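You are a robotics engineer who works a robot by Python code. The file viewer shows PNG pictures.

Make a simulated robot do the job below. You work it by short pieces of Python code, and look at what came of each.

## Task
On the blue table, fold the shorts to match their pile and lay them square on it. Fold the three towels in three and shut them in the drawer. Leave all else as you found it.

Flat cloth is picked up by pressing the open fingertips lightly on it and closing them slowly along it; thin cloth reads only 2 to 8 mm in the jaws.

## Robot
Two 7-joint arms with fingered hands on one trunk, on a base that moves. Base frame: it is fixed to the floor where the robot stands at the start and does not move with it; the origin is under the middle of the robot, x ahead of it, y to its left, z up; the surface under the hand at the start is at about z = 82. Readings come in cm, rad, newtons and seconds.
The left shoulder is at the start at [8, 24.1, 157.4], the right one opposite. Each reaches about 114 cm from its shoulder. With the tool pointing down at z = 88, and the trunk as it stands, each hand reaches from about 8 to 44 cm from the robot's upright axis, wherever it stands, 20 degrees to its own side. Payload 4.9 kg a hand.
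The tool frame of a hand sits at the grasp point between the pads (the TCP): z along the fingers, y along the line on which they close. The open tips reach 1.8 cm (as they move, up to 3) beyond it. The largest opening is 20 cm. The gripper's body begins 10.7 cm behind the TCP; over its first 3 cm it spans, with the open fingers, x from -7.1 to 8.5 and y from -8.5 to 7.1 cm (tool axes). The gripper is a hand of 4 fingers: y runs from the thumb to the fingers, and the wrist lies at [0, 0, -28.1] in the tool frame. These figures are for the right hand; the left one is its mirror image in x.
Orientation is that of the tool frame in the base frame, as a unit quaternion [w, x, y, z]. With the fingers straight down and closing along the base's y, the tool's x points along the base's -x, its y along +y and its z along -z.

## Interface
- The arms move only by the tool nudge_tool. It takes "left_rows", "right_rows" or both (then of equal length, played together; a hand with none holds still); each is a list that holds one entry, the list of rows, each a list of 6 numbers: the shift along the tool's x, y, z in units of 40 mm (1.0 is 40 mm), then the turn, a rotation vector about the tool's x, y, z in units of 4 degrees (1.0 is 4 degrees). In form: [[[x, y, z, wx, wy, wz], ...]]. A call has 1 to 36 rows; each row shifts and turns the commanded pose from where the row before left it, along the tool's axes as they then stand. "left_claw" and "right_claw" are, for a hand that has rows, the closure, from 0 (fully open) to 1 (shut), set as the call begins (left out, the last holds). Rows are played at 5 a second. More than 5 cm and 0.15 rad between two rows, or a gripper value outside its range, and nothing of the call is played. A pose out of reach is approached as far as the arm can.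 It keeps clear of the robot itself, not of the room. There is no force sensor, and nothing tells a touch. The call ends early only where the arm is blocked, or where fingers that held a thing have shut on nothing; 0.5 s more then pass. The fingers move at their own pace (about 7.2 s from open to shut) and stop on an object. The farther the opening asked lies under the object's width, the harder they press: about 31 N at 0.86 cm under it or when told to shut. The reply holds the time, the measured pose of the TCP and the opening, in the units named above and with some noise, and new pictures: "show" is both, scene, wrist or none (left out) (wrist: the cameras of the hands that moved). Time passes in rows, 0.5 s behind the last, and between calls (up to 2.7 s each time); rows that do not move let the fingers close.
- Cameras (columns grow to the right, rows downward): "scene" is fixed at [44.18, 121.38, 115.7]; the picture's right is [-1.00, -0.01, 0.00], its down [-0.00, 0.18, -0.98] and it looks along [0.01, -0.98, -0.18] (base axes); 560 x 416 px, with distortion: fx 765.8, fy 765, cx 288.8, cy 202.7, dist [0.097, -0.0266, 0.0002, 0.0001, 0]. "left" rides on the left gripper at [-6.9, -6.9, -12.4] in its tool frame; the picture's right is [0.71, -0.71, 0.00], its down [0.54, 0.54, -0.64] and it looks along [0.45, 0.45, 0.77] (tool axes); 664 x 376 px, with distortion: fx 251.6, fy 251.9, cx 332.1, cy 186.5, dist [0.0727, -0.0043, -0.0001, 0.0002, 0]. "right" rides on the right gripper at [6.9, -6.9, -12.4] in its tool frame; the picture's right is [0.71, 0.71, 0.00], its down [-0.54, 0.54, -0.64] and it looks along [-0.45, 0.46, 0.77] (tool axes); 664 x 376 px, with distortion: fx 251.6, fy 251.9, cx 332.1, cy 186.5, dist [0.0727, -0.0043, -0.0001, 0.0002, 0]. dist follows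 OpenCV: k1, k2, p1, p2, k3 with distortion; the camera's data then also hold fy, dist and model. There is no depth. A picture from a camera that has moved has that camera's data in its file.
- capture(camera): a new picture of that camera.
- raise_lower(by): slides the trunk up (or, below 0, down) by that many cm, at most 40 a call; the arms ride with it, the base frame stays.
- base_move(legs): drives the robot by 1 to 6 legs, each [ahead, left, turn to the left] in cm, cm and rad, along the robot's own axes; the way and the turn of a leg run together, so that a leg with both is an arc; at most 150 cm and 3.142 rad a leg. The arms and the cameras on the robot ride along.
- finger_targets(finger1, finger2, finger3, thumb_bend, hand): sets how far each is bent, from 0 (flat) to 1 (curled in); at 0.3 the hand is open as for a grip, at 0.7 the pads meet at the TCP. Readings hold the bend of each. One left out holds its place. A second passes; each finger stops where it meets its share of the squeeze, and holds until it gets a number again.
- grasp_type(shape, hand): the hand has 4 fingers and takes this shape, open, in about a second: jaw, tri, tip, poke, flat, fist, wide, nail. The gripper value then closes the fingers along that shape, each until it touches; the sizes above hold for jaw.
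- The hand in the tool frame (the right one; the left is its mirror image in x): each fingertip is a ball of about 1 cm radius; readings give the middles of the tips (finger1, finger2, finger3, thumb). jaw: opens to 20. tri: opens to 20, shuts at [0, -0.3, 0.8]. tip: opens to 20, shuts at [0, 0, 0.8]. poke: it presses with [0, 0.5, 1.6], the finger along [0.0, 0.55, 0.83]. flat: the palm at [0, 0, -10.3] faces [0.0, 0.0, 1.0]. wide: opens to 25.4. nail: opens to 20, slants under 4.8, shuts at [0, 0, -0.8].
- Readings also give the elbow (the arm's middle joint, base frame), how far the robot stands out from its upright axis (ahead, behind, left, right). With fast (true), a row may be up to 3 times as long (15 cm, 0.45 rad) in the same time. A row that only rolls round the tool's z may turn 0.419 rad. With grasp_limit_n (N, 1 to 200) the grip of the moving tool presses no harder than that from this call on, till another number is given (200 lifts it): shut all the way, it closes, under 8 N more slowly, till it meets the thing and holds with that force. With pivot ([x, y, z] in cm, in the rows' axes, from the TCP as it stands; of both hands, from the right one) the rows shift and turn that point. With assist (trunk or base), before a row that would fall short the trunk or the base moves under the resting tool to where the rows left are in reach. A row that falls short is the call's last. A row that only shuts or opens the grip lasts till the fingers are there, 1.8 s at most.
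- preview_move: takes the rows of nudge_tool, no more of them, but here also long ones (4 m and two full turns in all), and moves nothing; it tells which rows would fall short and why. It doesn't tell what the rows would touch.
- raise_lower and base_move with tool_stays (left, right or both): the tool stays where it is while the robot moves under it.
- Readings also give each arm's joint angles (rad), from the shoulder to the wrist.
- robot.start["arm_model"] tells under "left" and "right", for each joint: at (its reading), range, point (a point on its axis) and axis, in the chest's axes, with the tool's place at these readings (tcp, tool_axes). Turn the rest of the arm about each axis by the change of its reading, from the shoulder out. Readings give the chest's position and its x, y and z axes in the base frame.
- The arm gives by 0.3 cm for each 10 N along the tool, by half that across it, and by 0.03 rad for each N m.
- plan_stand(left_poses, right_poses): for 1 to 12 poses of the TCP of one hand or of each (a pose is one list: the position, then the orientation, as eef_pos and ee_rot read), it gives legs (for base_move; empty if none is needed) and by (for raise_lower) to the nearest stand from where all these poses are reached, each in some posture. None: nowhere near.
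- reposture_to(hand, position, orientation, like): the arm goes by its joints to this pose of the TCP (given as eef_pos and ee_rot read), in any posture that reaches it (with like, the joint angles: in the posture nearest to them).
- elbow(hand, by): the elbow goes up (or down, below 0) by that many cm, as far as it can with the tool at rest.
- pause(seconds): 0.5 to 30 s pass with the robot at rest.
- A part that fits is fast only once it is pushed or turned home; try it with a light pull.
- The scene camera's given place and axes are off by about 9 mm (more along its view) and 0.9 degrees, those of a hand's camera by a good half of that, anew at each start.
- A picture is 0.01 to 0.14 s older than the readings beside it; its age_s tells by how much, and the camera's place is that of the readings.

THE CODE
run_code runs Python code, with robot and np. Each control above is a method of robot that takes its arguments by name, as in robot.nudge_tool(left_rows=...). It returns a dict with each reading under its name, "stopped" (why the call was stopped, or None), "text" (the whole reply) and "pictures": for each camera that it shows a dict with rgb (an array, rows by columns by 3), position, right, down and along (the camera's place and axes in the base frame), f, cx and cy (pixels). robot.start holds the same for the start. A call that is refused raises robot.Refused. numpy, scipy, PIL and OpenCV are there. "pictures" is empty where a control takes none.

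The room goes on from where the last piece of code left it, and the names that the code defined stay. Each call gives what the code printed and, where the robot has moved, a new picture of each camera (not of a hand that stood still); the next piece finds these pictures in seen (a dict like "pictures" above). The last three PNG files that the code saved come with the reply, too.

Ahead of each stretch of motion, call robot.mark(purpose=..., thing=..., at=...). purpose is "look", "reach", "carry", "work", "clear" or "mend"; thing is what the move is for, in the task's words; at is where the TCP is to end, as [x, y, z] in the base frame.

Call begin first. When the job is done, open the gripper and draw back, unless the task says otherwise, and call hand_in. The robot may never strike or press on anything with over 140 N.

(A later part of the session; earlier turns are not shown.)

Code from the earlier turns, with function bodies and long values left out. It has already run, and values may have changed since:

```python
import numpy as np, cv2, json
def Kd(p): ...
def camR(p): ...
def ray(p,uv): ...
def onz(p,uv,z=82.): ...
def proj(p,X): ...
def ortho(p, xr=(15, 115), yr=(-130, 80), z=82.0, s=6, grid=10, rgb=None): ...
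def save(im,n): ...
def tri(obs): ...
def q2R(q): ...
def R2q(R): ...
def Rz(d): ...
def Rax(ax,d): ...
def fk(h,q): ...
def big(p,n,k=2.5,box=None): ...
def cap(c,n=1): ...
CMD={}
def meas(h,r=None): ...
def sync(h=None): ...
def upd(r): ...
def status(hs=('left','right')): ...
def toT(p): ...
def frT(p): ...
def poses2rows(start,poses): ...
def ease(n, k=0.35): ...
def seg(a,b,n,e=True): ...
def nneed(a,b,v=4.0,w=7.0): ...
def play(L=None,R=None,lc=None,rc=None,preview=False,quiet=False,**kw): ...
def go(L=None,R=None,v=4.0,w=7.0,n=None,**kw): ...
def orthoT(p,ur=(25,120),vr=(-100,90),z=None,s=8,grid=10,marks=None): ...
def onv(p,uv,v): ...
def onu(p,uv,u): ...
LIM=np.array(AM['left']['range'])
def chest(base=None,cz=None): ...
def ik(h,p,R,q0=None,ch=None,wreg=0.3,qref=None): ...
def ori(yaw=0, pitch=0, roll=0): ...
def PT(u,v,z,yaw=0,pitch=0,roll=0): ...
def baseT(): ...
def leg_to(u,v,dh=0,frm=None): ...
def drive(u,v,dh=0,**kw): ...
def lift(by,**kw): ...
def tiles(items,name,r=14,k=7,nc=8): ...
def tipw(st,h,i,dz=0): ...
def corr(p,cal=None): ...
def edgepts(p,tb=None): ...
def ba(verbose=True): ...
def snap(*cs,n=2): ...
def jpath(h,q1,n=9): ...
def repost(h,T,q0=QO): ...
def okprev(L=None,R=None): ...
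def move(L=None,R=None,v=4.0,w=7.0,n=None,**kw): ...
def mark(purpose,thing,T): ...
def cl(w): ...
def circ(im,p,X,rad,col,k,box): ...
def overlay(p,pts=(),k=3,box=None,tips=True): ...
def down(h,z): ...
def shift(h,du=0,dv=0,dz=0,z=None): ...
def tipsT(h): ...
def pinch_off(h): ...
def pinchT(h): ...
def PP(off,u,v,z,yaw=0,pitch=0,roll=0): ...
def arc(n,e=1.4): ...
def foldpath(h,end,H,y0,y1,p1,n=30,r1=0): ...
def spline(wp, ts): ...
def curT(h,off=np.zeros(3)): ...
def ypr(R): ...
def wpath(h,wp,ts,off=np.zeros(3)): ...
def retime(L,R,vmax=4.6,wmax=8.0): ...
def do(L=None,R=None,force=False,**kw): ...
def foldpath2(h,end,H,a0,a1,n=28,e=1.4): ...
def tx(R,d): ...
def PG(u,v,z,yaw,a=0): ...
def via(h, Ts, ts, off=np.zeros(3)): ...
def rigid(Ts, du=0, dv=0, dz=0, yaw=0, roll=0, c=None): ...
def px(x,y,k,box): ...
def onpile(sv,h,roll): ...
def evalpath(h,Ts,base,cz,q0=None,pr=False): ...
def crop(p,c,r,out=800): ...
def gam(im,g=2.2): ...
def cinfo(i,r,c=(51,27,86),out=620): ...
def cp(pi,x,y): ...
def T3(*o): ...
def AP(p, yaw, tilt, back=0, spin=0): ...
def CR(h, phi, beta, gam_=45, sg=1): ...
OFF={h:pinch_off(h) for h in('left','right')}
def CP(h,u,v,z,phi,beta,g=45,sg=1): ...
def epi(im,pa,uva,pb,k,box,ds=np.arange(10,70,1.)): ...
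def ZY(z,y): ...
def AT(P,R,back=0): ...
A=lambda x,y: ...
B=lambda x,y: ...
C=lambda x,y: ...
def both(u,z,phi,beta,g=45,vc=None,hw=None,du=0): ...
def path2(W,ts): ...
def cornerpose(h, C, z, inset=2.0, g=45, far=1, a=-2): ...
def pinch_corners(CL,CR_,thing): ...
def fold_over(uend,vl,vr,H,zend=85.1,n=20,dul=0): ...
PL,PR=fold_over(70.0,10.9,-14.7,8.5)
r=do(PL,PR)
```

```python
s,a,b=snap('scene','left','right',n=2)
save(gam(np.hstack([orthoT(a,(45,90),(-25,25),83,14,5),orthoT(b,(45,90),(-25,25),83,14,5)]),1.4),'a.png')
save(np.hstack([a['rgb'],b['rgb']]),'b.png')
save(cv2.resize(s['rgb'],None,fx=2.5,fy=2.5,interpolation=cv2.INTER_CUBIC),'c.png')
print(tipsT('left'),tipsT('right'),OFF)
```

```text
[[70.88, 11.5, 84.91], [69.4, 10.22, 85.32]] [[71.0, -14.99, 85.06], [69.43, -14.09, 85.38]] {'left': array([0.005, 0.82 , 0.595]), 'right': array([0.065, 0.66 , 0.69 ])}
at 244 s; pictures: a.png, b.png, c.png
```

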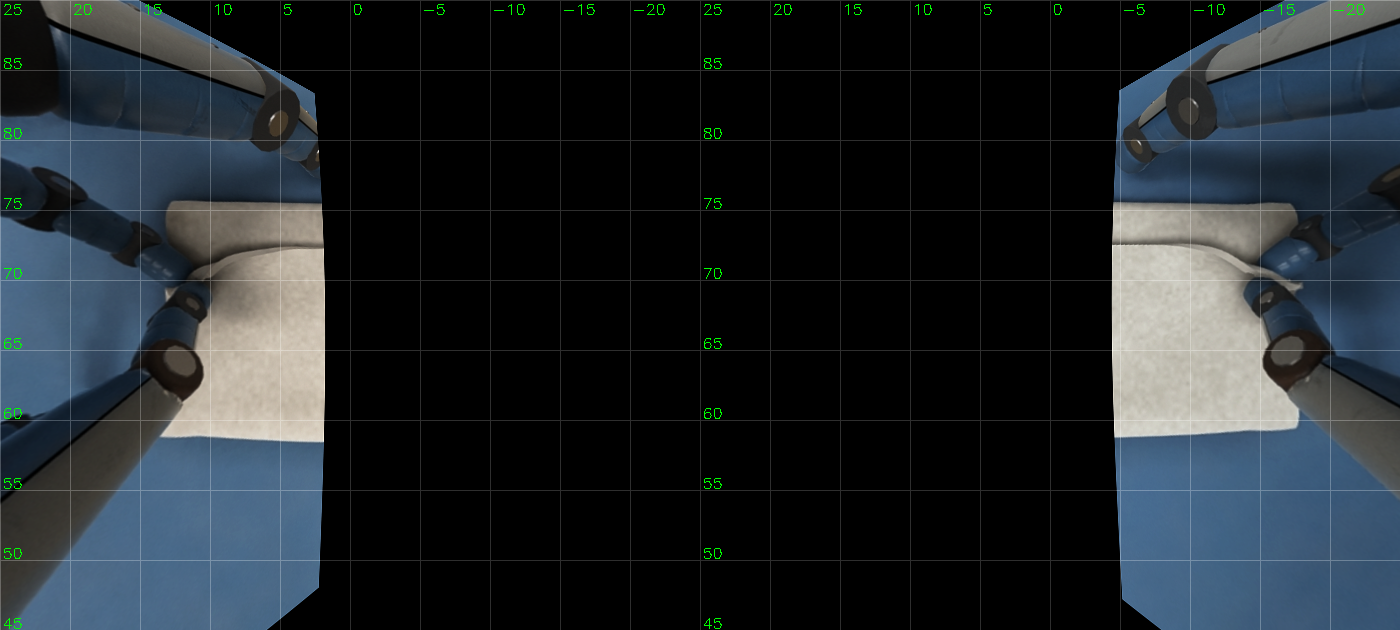

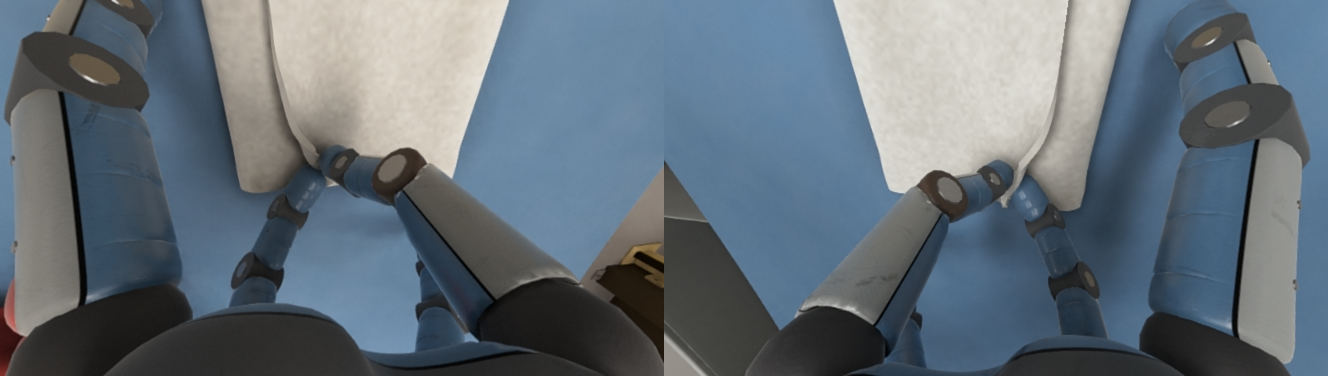

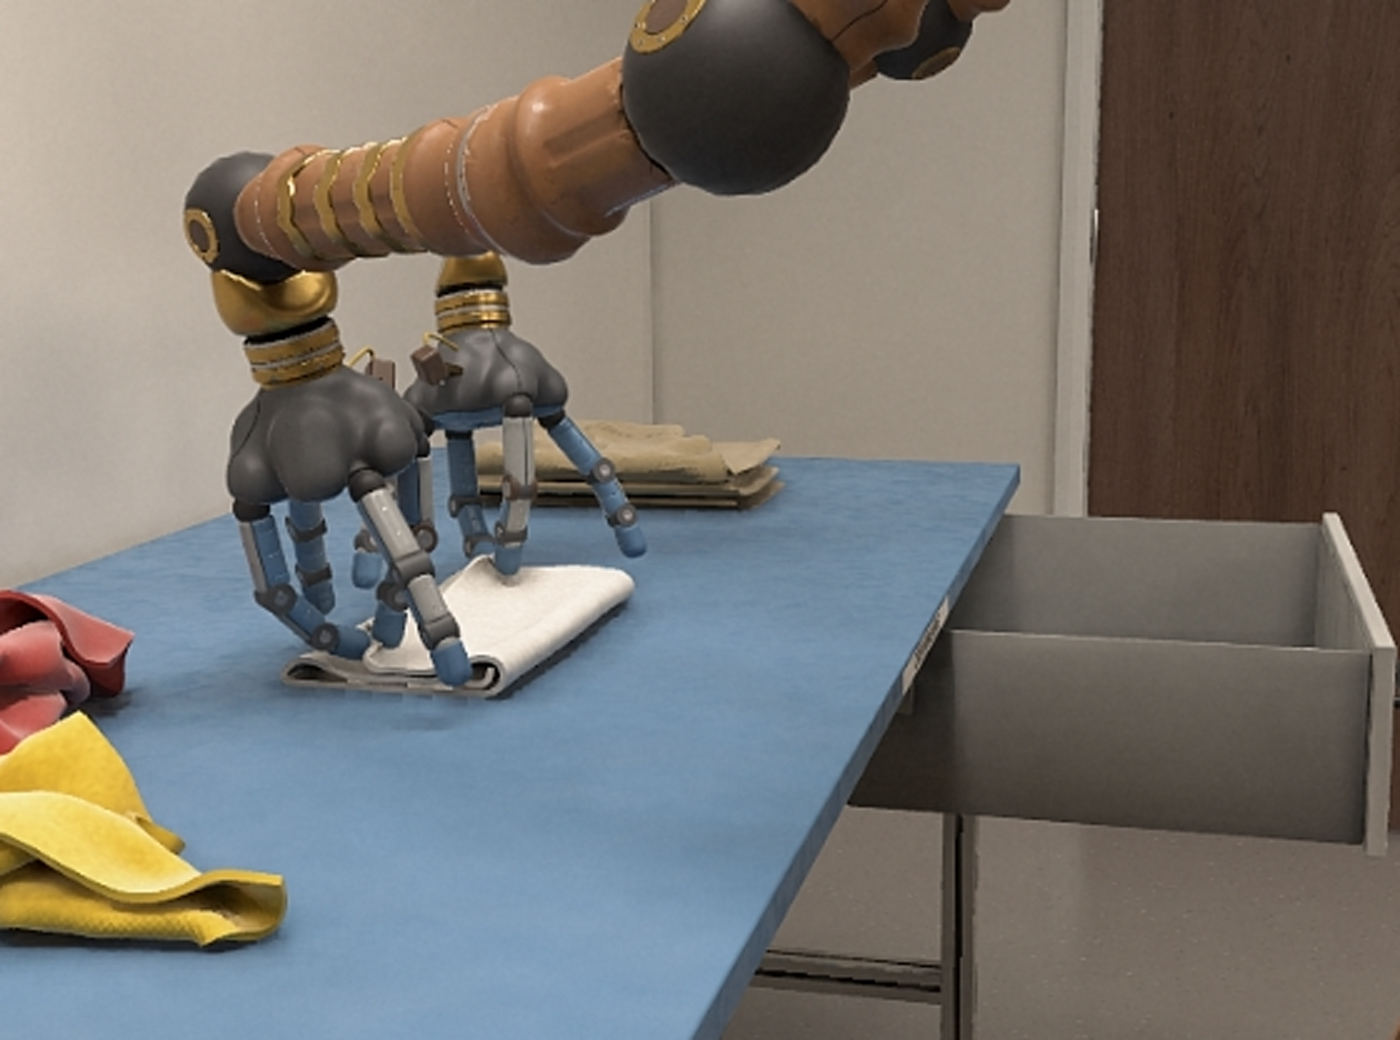

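```python
o0=np.array([0,0,0.8])
def FP(u,vc,z,pitch,yo=-12,hw=11,off=None):
    return tuple(PP(o0 if off is None else off[h],u,vc+s*hw,z,yo,pitch) for h,s in(('left',1),('right',-1)))
print(LIM.round(2).tolist())
for yo in(-12,12):
    Ts=[FP(61,-1.7,89,5,yo),FP(61,-1.7,83.5,5,yo),FP(62,-1.7,95,5,yo),FP(58,-1.7,104,0,yo)]
    print('pick',yo,[evalpath(h,[t[i] for t in Ts],(-0.5,6.1,0),152.3) for i,h in enumerate(('left','right'))])
    for base in[(0,-8,-45),(0,-8,-55),(0,-9,-65),(5,-8,-60),(-8,-14,-45),(-12,-22,-35),(-14,-58,0)]:
      for cz in(152.3,140):
        b0=np.array([-0.5,6.1]); 
        T0=Ts[-1]; 
        # ride
        Q=Rz(base[2]); rid=[(frT([base[0],base[1],0])+Q@(t[0]-frT([b0[0],b0[1],0]))+[0,0,cz-152.3],Q@t[1]) for t in T0]
        L=[rid]
        c=np.mean([t[0] for t in rid],0); e=frT([29,-58,95])
        for f in(.33,.66,1): L.append(rigid(rid,*( (toT(e)-toT(c))*f),yaw=-base[2]*f))
        L+=[FP(29,-58,79,8,yo),FP(24,-58,72,14,yo),FP(16,-58,64.5,14,yo)]
        print(base,cz,[evalpath(h,[t[i] for t in L],base,cz) for i,h in enumerate(('left','right'))],toT(c).round())
```

```text
[[-1.87, 1.87], [-1.15, 2.16], [-2.57, 2.57], [0.03, 2.57], [-2.86, 2.86], [-2.01, 2.01], [-3.0, 3.0]]
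pick -12 [(np.float64(0.52), np.float64(0.0)), (np.float64(0.54), np.float64(0.0))]
(0, -8, -45) 152.3 [(np.float64(0.45), np.float64(0.0)), (np.float64(0.49), np.float64(0.0))] [ 36. -55. 105.]
(0, -8, -45) 140 [(np.float64(0.45), np.float64(0.0)), (np.float64(0.44), np.float64(0.0))] [ 36. -55.  92.]
(0, -8, -55) 152.3 [(np.float64(0.45), np.float64(0.0)), (np.float64(0.59), np.float64(0.0))] [ 27. -60. 105.]
(0, -8, -55) 140 [(np.float64(0.42), np.float64(0.0)), (np.float64(0.59), np.float64(0.0))] [ 27. -60.  92.]
(0, -9, -65) 152.3 [(np.float64(0.45), np.float64(0.0)), (np.float64(0.59), np.float64(0.0))] [ 18. -65. 105.]
(0, -9, -65) 140 [(np.float64(0.32), np.float64(0.0)), (np.float64(0.59), np.float64(0.0))] [ 18. -65.  92.]
(5, -8, -60) 152.3 [(np.float64(0.45), np.float64(0.0)), (np.float64(0.59), np.float64(0.0))] [ 27. -63. 105.]
(5, -8, -60) 140 [(np.float64(0.36), np.float64(0.0)), (np.float64(0.59), np.float64(0.0))] [ 27. -63.  92.]
(-8, -14, -45) 152.3 [(np.float64(0.45), np.float64(0.0)), (np.float64(0.59), np.float64(0.0))] [ 28. -61. 105.]
(-8, -14, -45) 140 [(np.float64(0.45), np.float64(0.0)), (np.float64(0.51), np.float64(0.0))] [ 28. -61.  92.]
(-12, -22, -35) 152.3 [(np.float64(0.45), np.float64(0.0)), (np.float64(0.35), np.float64(0.0))] [ 31. -62. 105.]
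(-12, -22, -35) 140 [(np.float64(0.42), np.float64(0.0)), (np.float64(0.32), np.float64(0.0))] [ 31. -62.  92.]
(-14, -58, 0) 152.3 [(np.float64(0.0), np.float64(3.5)), (np.float64(0.0), np.float64(3.8))] [ 44. -66. 105.]
(-14, -58, 0) 140 [(np.float64(0.0), np.float64(2.4)), (np.float64(0.0), np.float64(2.7))] [ 44. -66.  92.]
pick 12 [(np.float64(0.5), np.float64(0.0)), (np.float64(0.54), np.float64(0.0))]
(0, -8, -45) 152.3 [(np.float64(0.43), np.float64(0.0)), (np.float64(0.49), np.float64(0.0))] [ 36. -55. 105.]
(0, -8, -45) 140 [(np.float64(0.32), np.float64(0.0)), (np.float64(0.44), np.float64(0.0))] [ 36. -55.  92.]
(0, -8, -55) 152.3 [(np.float64(0.38), np.float64(0.0)), (np.float64(0.6), np.float64(0.0))] [ 27. -60. 105.]
(0, -8, -55) 140 [(np.float64(0.26), np.float64(0.0)), (np.float64(0.6), np.float64(0.0))] [ 27. -60.  92.]
(0, -9, -65) 152.3 [(np.float64(0.34), np.float64(0.0)), (np.float64(0.6), np.float64(0.0))] [ 18. -65. 105.]
(0, -9, -65) 140 [(np.float64(0.22), np.float64(0.0)), (np.float64(0.6), np.float64(0.0))] [ 18. -65.  92.]
(5, -8, -60) 152.3 [(np.float64(0.31), np.float64(0.0)), (np.float64(0.6), np.float64(0.0))] [ 27. -63. 105.]
(5, -8, -60) 140 [(np.float64(0.17), np.float64(0.0)), (np.float64(0.6), np.float64(0.0))] [ 27. -63.  92.]
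(-8, -14, -45) 152.3 [(np.float64(0.44), np.float64(0.0)), (np.float64(0.6), np.float64(0.0))] [ 28. -61. 105.]
(-8, -14, -45) 140 [(np.float64(0.34), np.float64(0.0)), (np.float64(0.51), np.float64(0.0))] [ 28. -61.  92.]
(-12, -22, -35) 152.3 [(np.float64(0.44), np.float64(0.0)), (np.float64(0.35), np.float64(0.0))] [ 31. -62. 105.]
(-12, -22, -35) 140 [(np.float64(0.38), np.float64(0.0)), (np.float64(0.32), np.float64(0.0))] [ 31. -62.  92.]
(-14, -58, 0) 152.3 [(np.float64(0.0), np.float64(3.5)), (np.float64(0.0), np.float64(3.8))] [ 44. -66. 105.]
(-14, -58, 0) 140 [(np.float64(0.0), np.float64(2.4)), (np.float64(0.0), np.float64(2.7))] [ 44. -66.  92.]
at 244 s; pictures: none, as the robot has not moved
```

```python
def hpts(h,T,sq=False):
    s=1 if h=='right' else -1; P=[]
    tip=(11.5,0.5) if sq else (14.5,-1.2)
    for sg in(1,-1):
        for f in np.linspace(0,1,8): P.append([sg*(6+(tip[0]-6)*f),0,-10+(tip[1]+10)*f,1.3])
        for f in np.linspace(0,1,5): P.append([0,sg*(6.5-3.2*f**2),-10+10.8*f,1.3])
    P.append([s*6.9,-6.9,-13,2.2]); P.append([0,0,-13,7.3])
    P=np.array(P,float); return T[0]+P[:,:3]@T[1].T,P[:,3]
def hclear(PL,PR,sq=False):
    d=[]
    for a,b in zip(PL,PR):
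        A,ra=hpts('left',a,sq);B,rb=hpts('right',b,sq)
        d.append((np.linalg.norm(A[:,None]-B[None],axis=2)-ra[:,None]-rb[None]).min())
    return np.round(d,1)
def to_fold(uf,vc,yo=-12,z=88.5):
    # let the corners go, then swing above the near fold
    L1=shift('left',du=.5,dz=1.3);R1=shift('right',du=.5,dz=1.3)
    TL,TR=FP(uf+2,vc,z,5,yo)
    pl=curT('left',o0);pr=curT('right',o0)
    L2=shift('left',du=.3,dv=1,dz=4);R2=shift('right',du=.3,dv=-1,dz=4)
    L3=PP(o0,(pl[0]+uf+2)/2,pl[1]+1.5,z+1.5,yo+12,0); R3=PP(o0,(pr[0]+uf+2)/2,pr[1]-1.5,z+1.5,-42,0)
    return via('left',[L1,L2,L3,TL],[6,9,16,22],o0),via('right',[R1,R2,R3,TR],[6,9,16,22],o0)
PL,PR=to_fold(59.2,-1.7)
print(hclear(PL,PR))
if hclear(PL,PR).min()>0.3:
    mark('clear','white towel',PR[-1])
    r=do(PL,PR,lc=cl(4.6),rc=cl(4.6))
    s,a,b=snap('scene','left','right',n=2)
    save(gam(np.hstack([orthoT(a,(50,85),(-25,25),83.4,14,5),orthoT(b,(50,85),(-25,25),83.4,14,5)]),1.2),'a.png')
    save(np.hstack([a['rgb'],b['rgb']]),'b.png')
    big(s,'c.png',6,(90,190,290,300))
```

```text
[2.1 2.1 2.1 2.1 2.2 2.2 2.7 3.6 4.2 3.3 2.8 2.9 3.6 4.5 5.6 6.8 6.2 5.5 4.7 3.8 2.9 2. ]
left pos [61.8  -3.69 89.29] T [61.2   9.35 89.29] err [ 0.08  0.03 -0.01] rot err deg 0.3 w 4.53 q [0.604, 0.675, -1.536, 1.644, 0.604, -1.595, 0.777] elbow [41.4, 34.7, 117.5]
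right pos [ 57.14 -25.24  89.41] T [ 61.16 -12.7   89.41] err [ 0.03 -0.01  0.11] rot err deg 0.3 w 4.67 q [0.819, 1.189, -2.044, 1.754, 0.988, -1.173, 1.361] elbow [27.9, -52.4, 133.9]
t 249.2 stopped None base [0.76, 6.05, -0.212] chest [1.64, 5.67, 152.3]
at 249 s; pictures: scene, right, left, a.png, b.png, c.png
```

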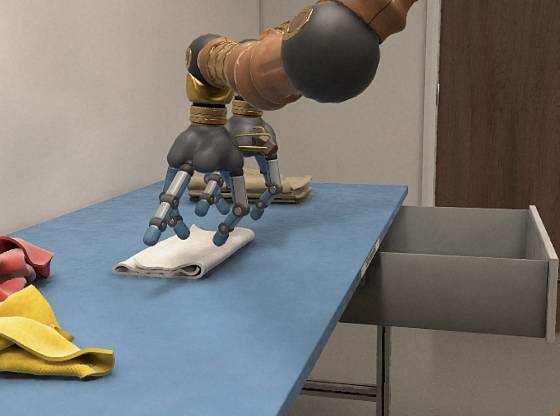

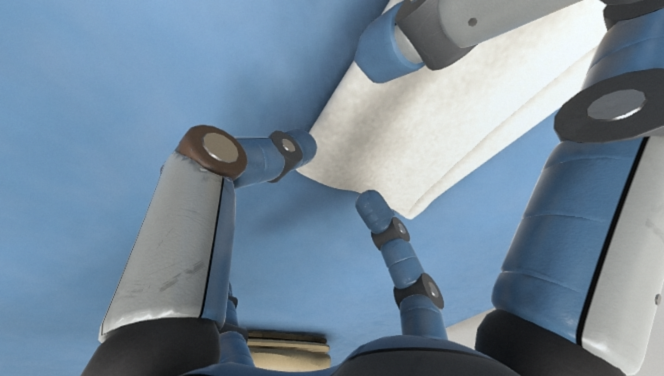

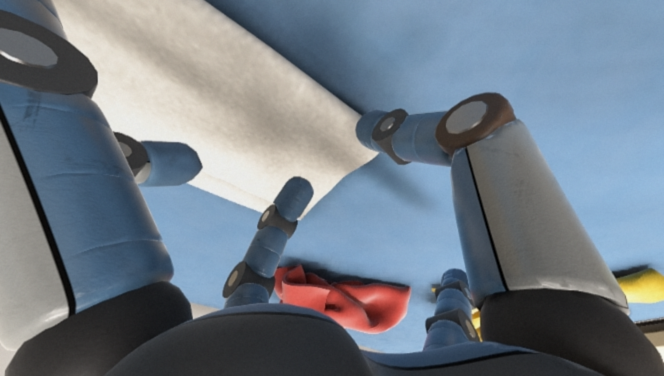

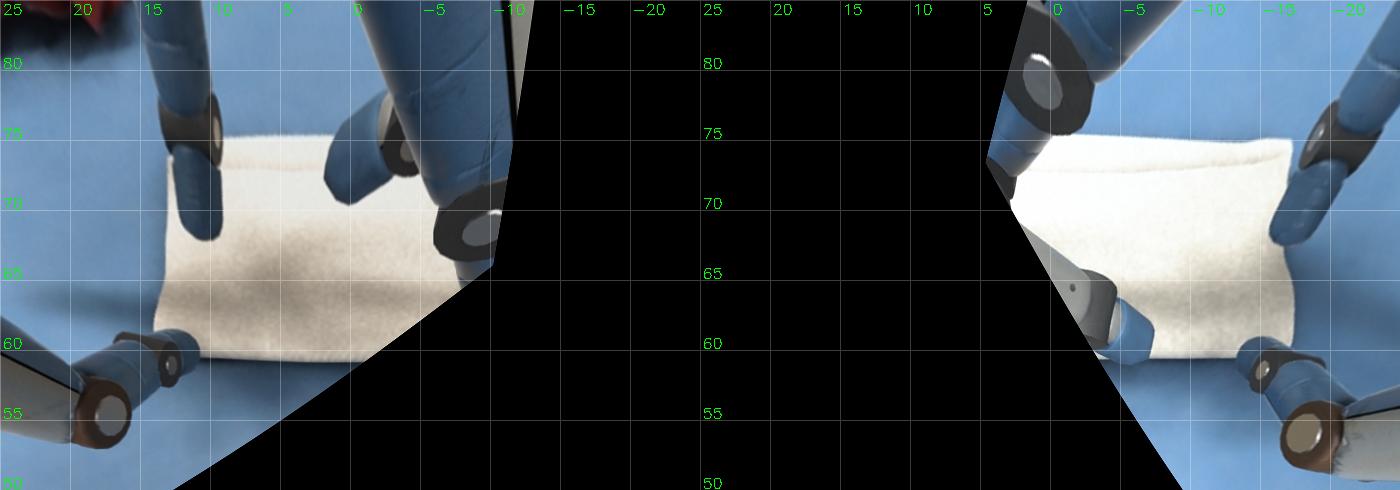

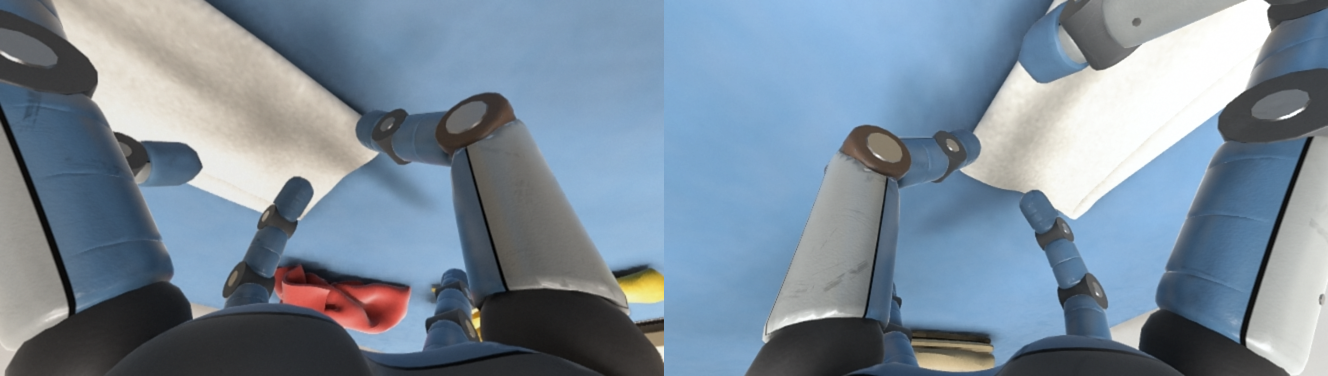

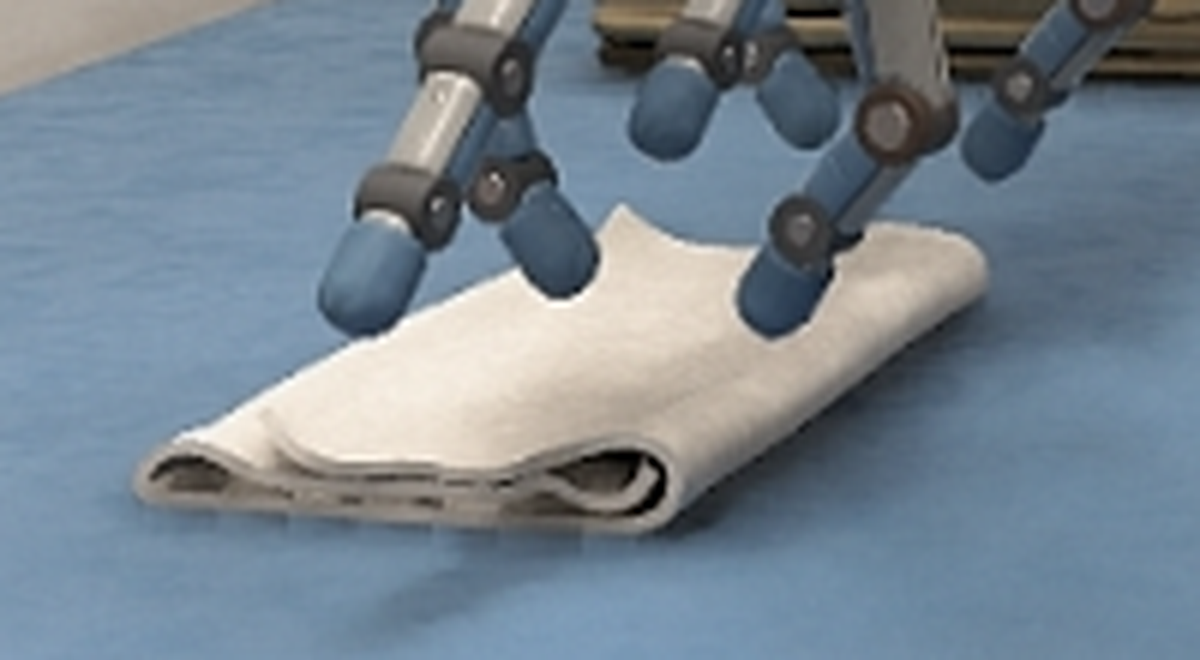

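```python
def pinch_fold(uf,vc,thing,yo=-12,z=83.62,pit=6.5,adv=1.6,sk=0):
    TL,TR=FP(uf+1.9,vc,z,pit,yo)
    TL=(TL[0]+frT([sk,0,0]),TL[1]);TR=(TR[0]-frT([sk,0,0]),TR[1])
    mark('reach',thing,TR)
    r=move(TL,TR,n=7,quiet=True); print(tipsT('left'),tipsT('right'))
    P=[seg(T,(T[0]+T[1][:,1]*adv,T[1]),6,False) for T in(TL,TR)]
    r=play(P[0]+[P[0][-1]]*3,P[1]+[P[1][-1]]*3,lc=1,rc=1)
    print(tipsT('left'),tipsT('right'))
    for h in OFF: OFF[h]=pinch_off(h)
pinch_fold(59.4,-1.7,'white towel')
s,a,b=snap('scene','left','right',n=2)
save(np.hstack([overlay(a,[],3,(200,50,480,260),False),overlay(b,[],3,(184,50,464,260),False)]),'b.png')
big(s,'c.png',6,(90,190,290,300))
```

```text
[[64.66, 8.67, 84.06], [58.09, 10.03, 83.26]] [[64.48, -13.29, 84.15], [58.04, -11.97, 83.39]]
left pos [63.33 -4.38 84.67] T [62.84  8.99 84.67] err [0.08 0.01 0.08] rot err deg 0.3 w 0.18 q [0.56, 0.668, -1.55, 1.515, 0.571, -1.471, 0.763] elbow [41.4, 33.4, 117.3]
right pos [ 58.63 -25.79  84.76] T [ 62.73 -12.93  84.76] err [-0.01  0.11  0.17] rot err deg 0.3 w 0.23 q [0.791, 1.126, -2.063, 1.63, 0.941, -1.103, 1.325] elbow [28.1, -50.6, 131.3]
t 253.4 stopped None base [0.76, 6.05, -0.212] chest [1.56, 5.67, 152.34]
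[[64.3, 8.75, 84.02], [62.06, 9.15, 83.66]] [[63.97, -13.06, 84.15], [61.72, -12.66, 83.82]]
at 254 s; pictures: scene, right, left, b.png, c.png
```

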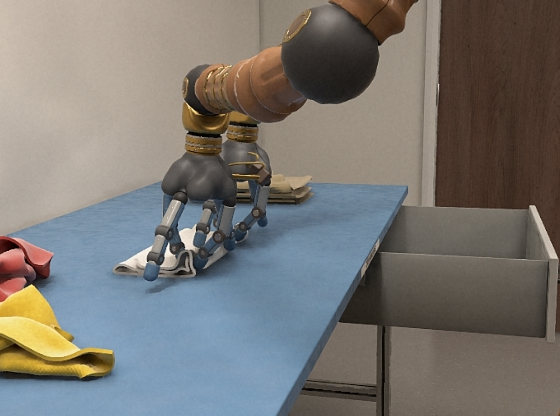

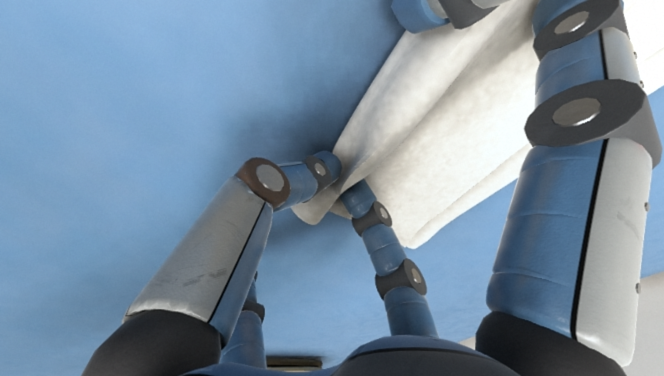

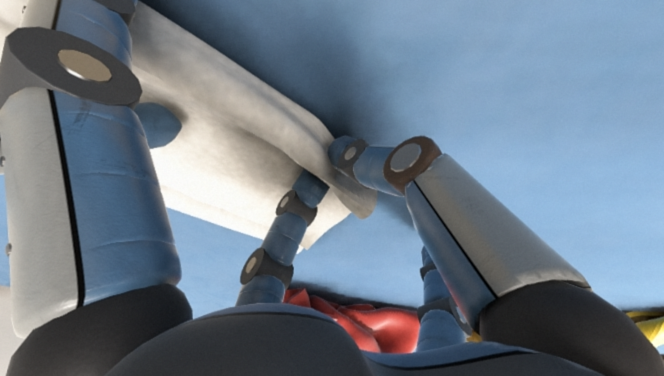

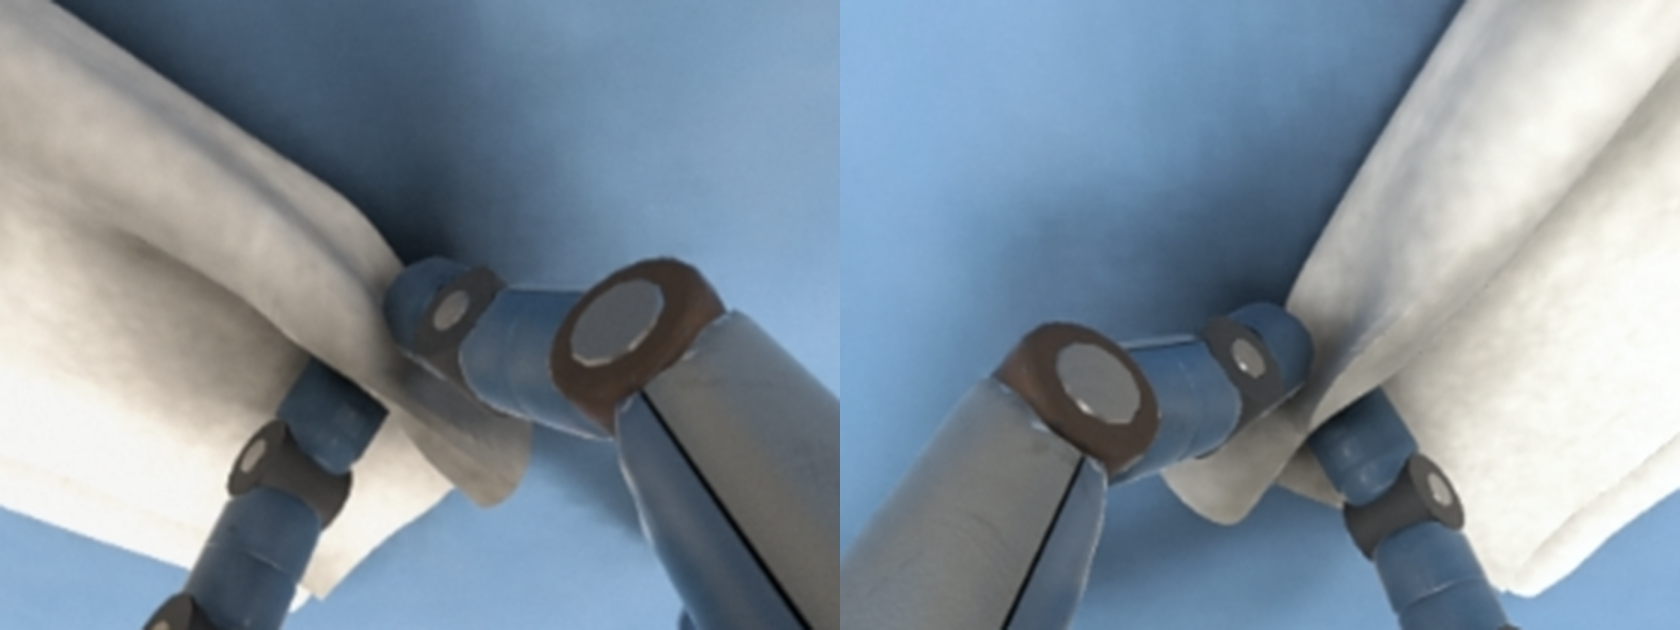

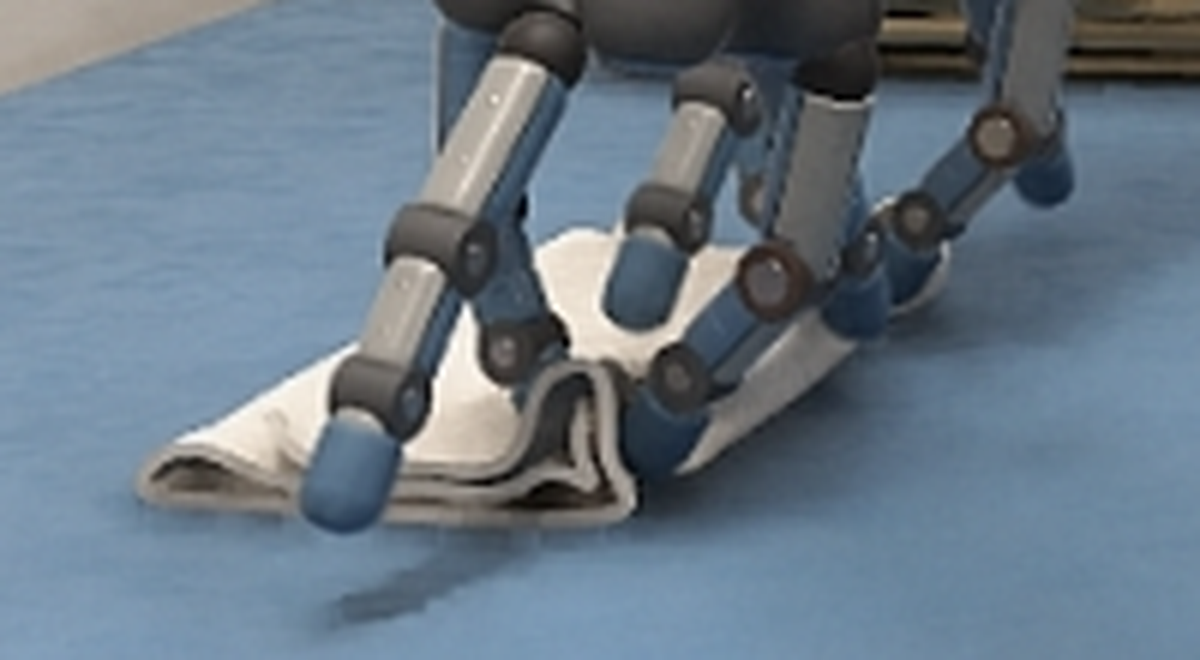

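```python
def rel(du,dz,pit=None,dv=0):
    out=[]
    for h in('left','right'):
        p=curT(h,OFF[h]); y=ypr(CMD[h][1]); out.append(PP(OFF[h],p[0]+du,p[1]+dv,p[2]+dz,y[0],y[1] if pit is None else pit))
    return out
W=[rel(1.5,4,4),rel(3,11,0),rel(-3,19,0)]
PL,PR=path2(W,[5,10,16])
mark('carry','white towel',W[-1][1])
r=do(PL,PR)
s,a,b=snap('scene','left','right',n=2)
big(s,'c.png',5,(90,110,330,300))
```

```text
left pos [ 60.46  -3.71 103.65] T [ 59.89   9.05 103.65] err [0.05 0.07 0.03] rot err deg 0.4 w 0.18 q [0.552, 0.88, -1.457, 1.826, 0.899, -1.815, 0.935] elbow [48.0, 35.5, 124.3]
right pos [ 55.76 -25.3  103.7 ] T [ 59.82 -13.05 103.7 ] err [-0.03 -0.01  0.1 ] rot err deg 0.4 w 0.21 q [0.852, 1.358, -1.883, 1.936, 1.253, -1.356, 1.356] elbow [28.3, -55.4, 141.8]
t 257.6 stopped None base [0.76, 6.05, -0.212] chest [1.6, 5.67, 152.47]
at 258 s; pictures: scene, right, left, c.png
```

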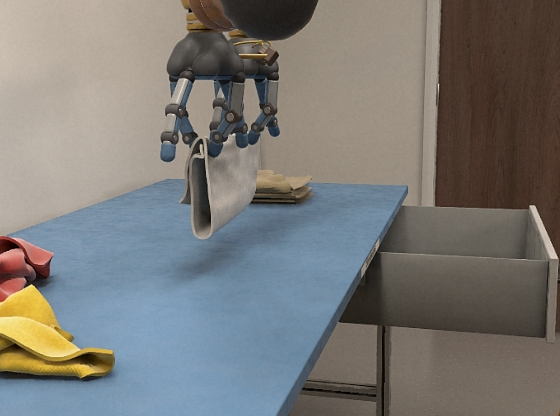

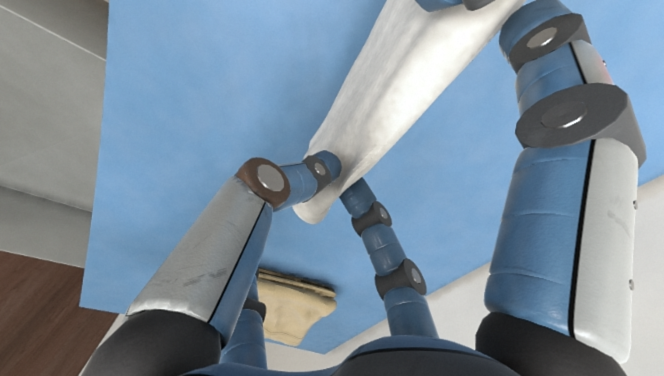

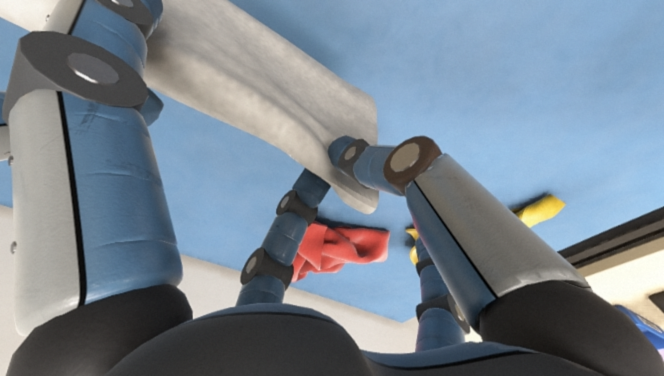

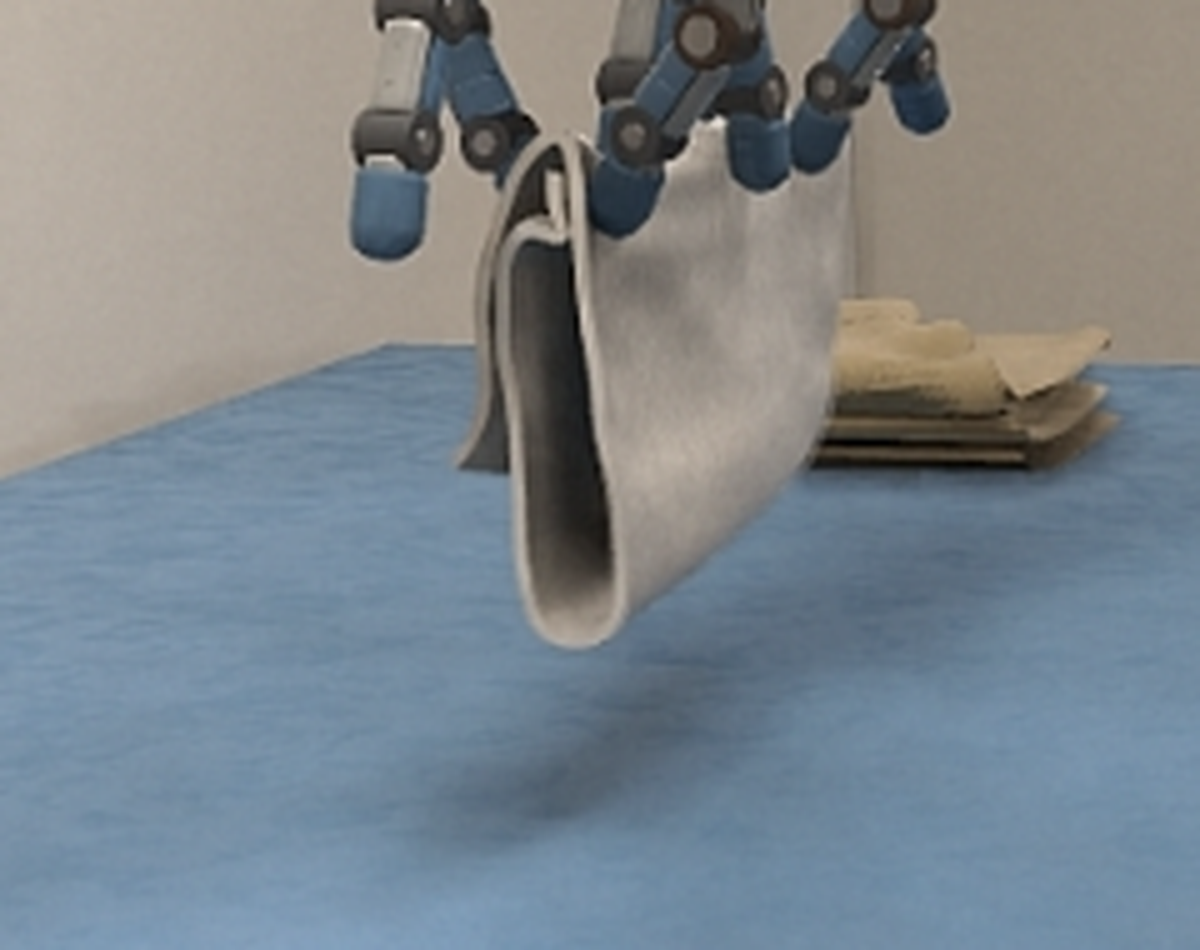

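```python
mark('carry','white towel',frT([27,-58,95]))
r=drive(0,-8,-55)
print(curT('left',OFF['left']),curT('right',OFF['right']),ypr(CMD['left'][1]),ypr(CMD['right'][1]))
def to_drawer(u=27,v=-58,z=92,n=12,yo=-12,pit=0):
    T0=[CMD['left'],CMD['right']]; pc=[T0[i][0]+T0[i][1]@OFF[h] for i,h in enumerate(('left','right'))]; c=np.mean(pc,0)
    d=toT(pc[0])-toT(pc[1]); yaw=np.degrees(np.arctan2(d[0],d[1])); e=np.array([u,v,z])-toT(c)
    P=[rigid(T0,e[0]*f,e[1]*f,e[2]*f**2,yaw=yaw*f,c=c) for f in ease(n)]
    return [p[0] for p in P],[p[1] for p in P],yaw
PL,PR,y=to_drawer(z=97); print(y,toT(PL[-1][0]),toT(PR[-1][0]))
print(okprev(PL,PR))
```

```text
left pos [ 24.48 -62.3  103.67] T [ 37.   -55.78 103.67] err [0. 0. 0.] rot err deg 0.0 w 0.16 q [0.552, 0.88, -1.456, 1.826, 0.902, -1.819, 0.937] elbow [49.7, -29.6, 124.3]
right pos [  4.16 -70.83 103.64] T [ 18.91 -68.38 103.64] err [0. 0. 0.] rot err deg 0.0 w 0.18 q [0.848, 1.36, -1.885, 1.937, 1.25, -1.36, 1.363] elbow [-36.0, -65.5, 141.8]
t 260.9 stopped None base [-1.69, -8.16, -1.172] chest [-1.59, -8.83, 152.46]
baseT [  0.06  -8.33 -55.05]
[ 37.10117127 -56.00807318 102.81067393] [ 18.98302778 -68.36662922 102.86040816] [-66.99217986   0.36249851  -0.00557461] [-66.87774846   0.32778615   0.10405021]
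55.701734010081886 [ 26.75562854 -46.99551477  97.83445896] [ 26.97624676 -69.0321803   97.80445896]
True
at 261 s; pictures: scene, right, left
```

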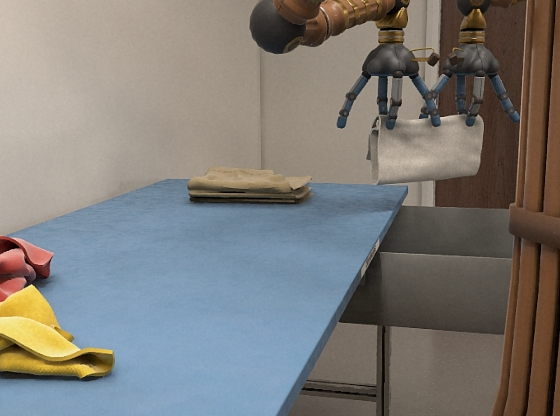

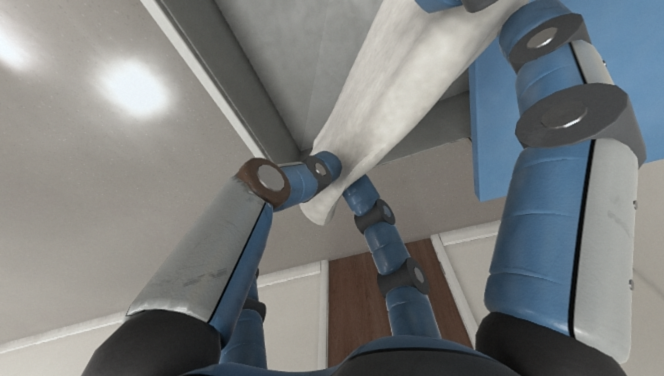

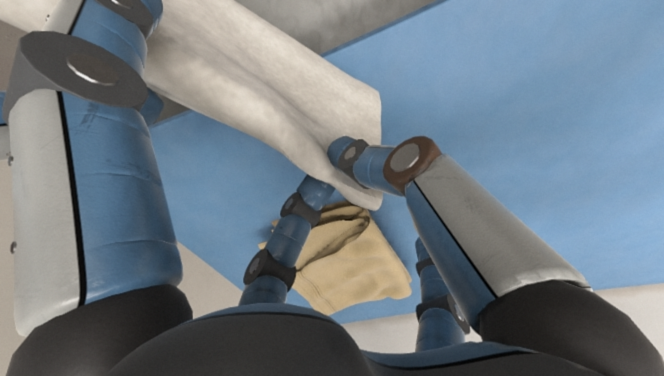

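```python
PL,PR,y=to_drawer(u=27.5,z=87,n=16)
r=do(PL,PR)
s,a,b=snap('scene','left','right',n=2)
pts=[frT([u,v,z]) for u,v,z in[(2.9,-29.5,62.7),(2.9,-86.5,62.7),(20,-29.5,62.7),(20,-86.5,62.7),(36,-29.5,62.7),(36,-86.5,62.7),(20,-29.5,77.8),(20,-86.5,77.8),(2.9,-29.5,77.8),(2.9,-86.5,77.8),(36,-40,82),(36,-75,82),(36,-50,82),(36,-65,82)]]
save(gam(overlay(a,pts,2.5,None,False),1.3),'a.png');save(gam(overlay(b,pts,2.5,None,False),1.3),'b.png')
```

```text
left pos [ 16.84 -51.57  87.82] T [ 27.28 -46.89  87.82] err [ 0.04  0.09 -0.01] rot err deg 0.2 w 0.16 q [0.719, 0.618, -1.801, 1.85, 0.6, -1.67, 1.96] elbow [44.7, -20.71, 115.5]
right pos [ 12.53 -73.18  87.83] T [ 27.59 -68.93  87.83] err [0.13 0.08 0.03] rot err deg 0.7 w 0.18 q [0.555, 1.232, -2.035, 1.496, 1.225, -1.114, 0.34] elbow [-23.4, -66.3, 135.9]
t 266.5 stopped None base [-1.69, -8.16, -1.172] chest [-1.27, -8.63, 152.47]
at 267 s; pictures: scene, right, left, a.png, b.png
```

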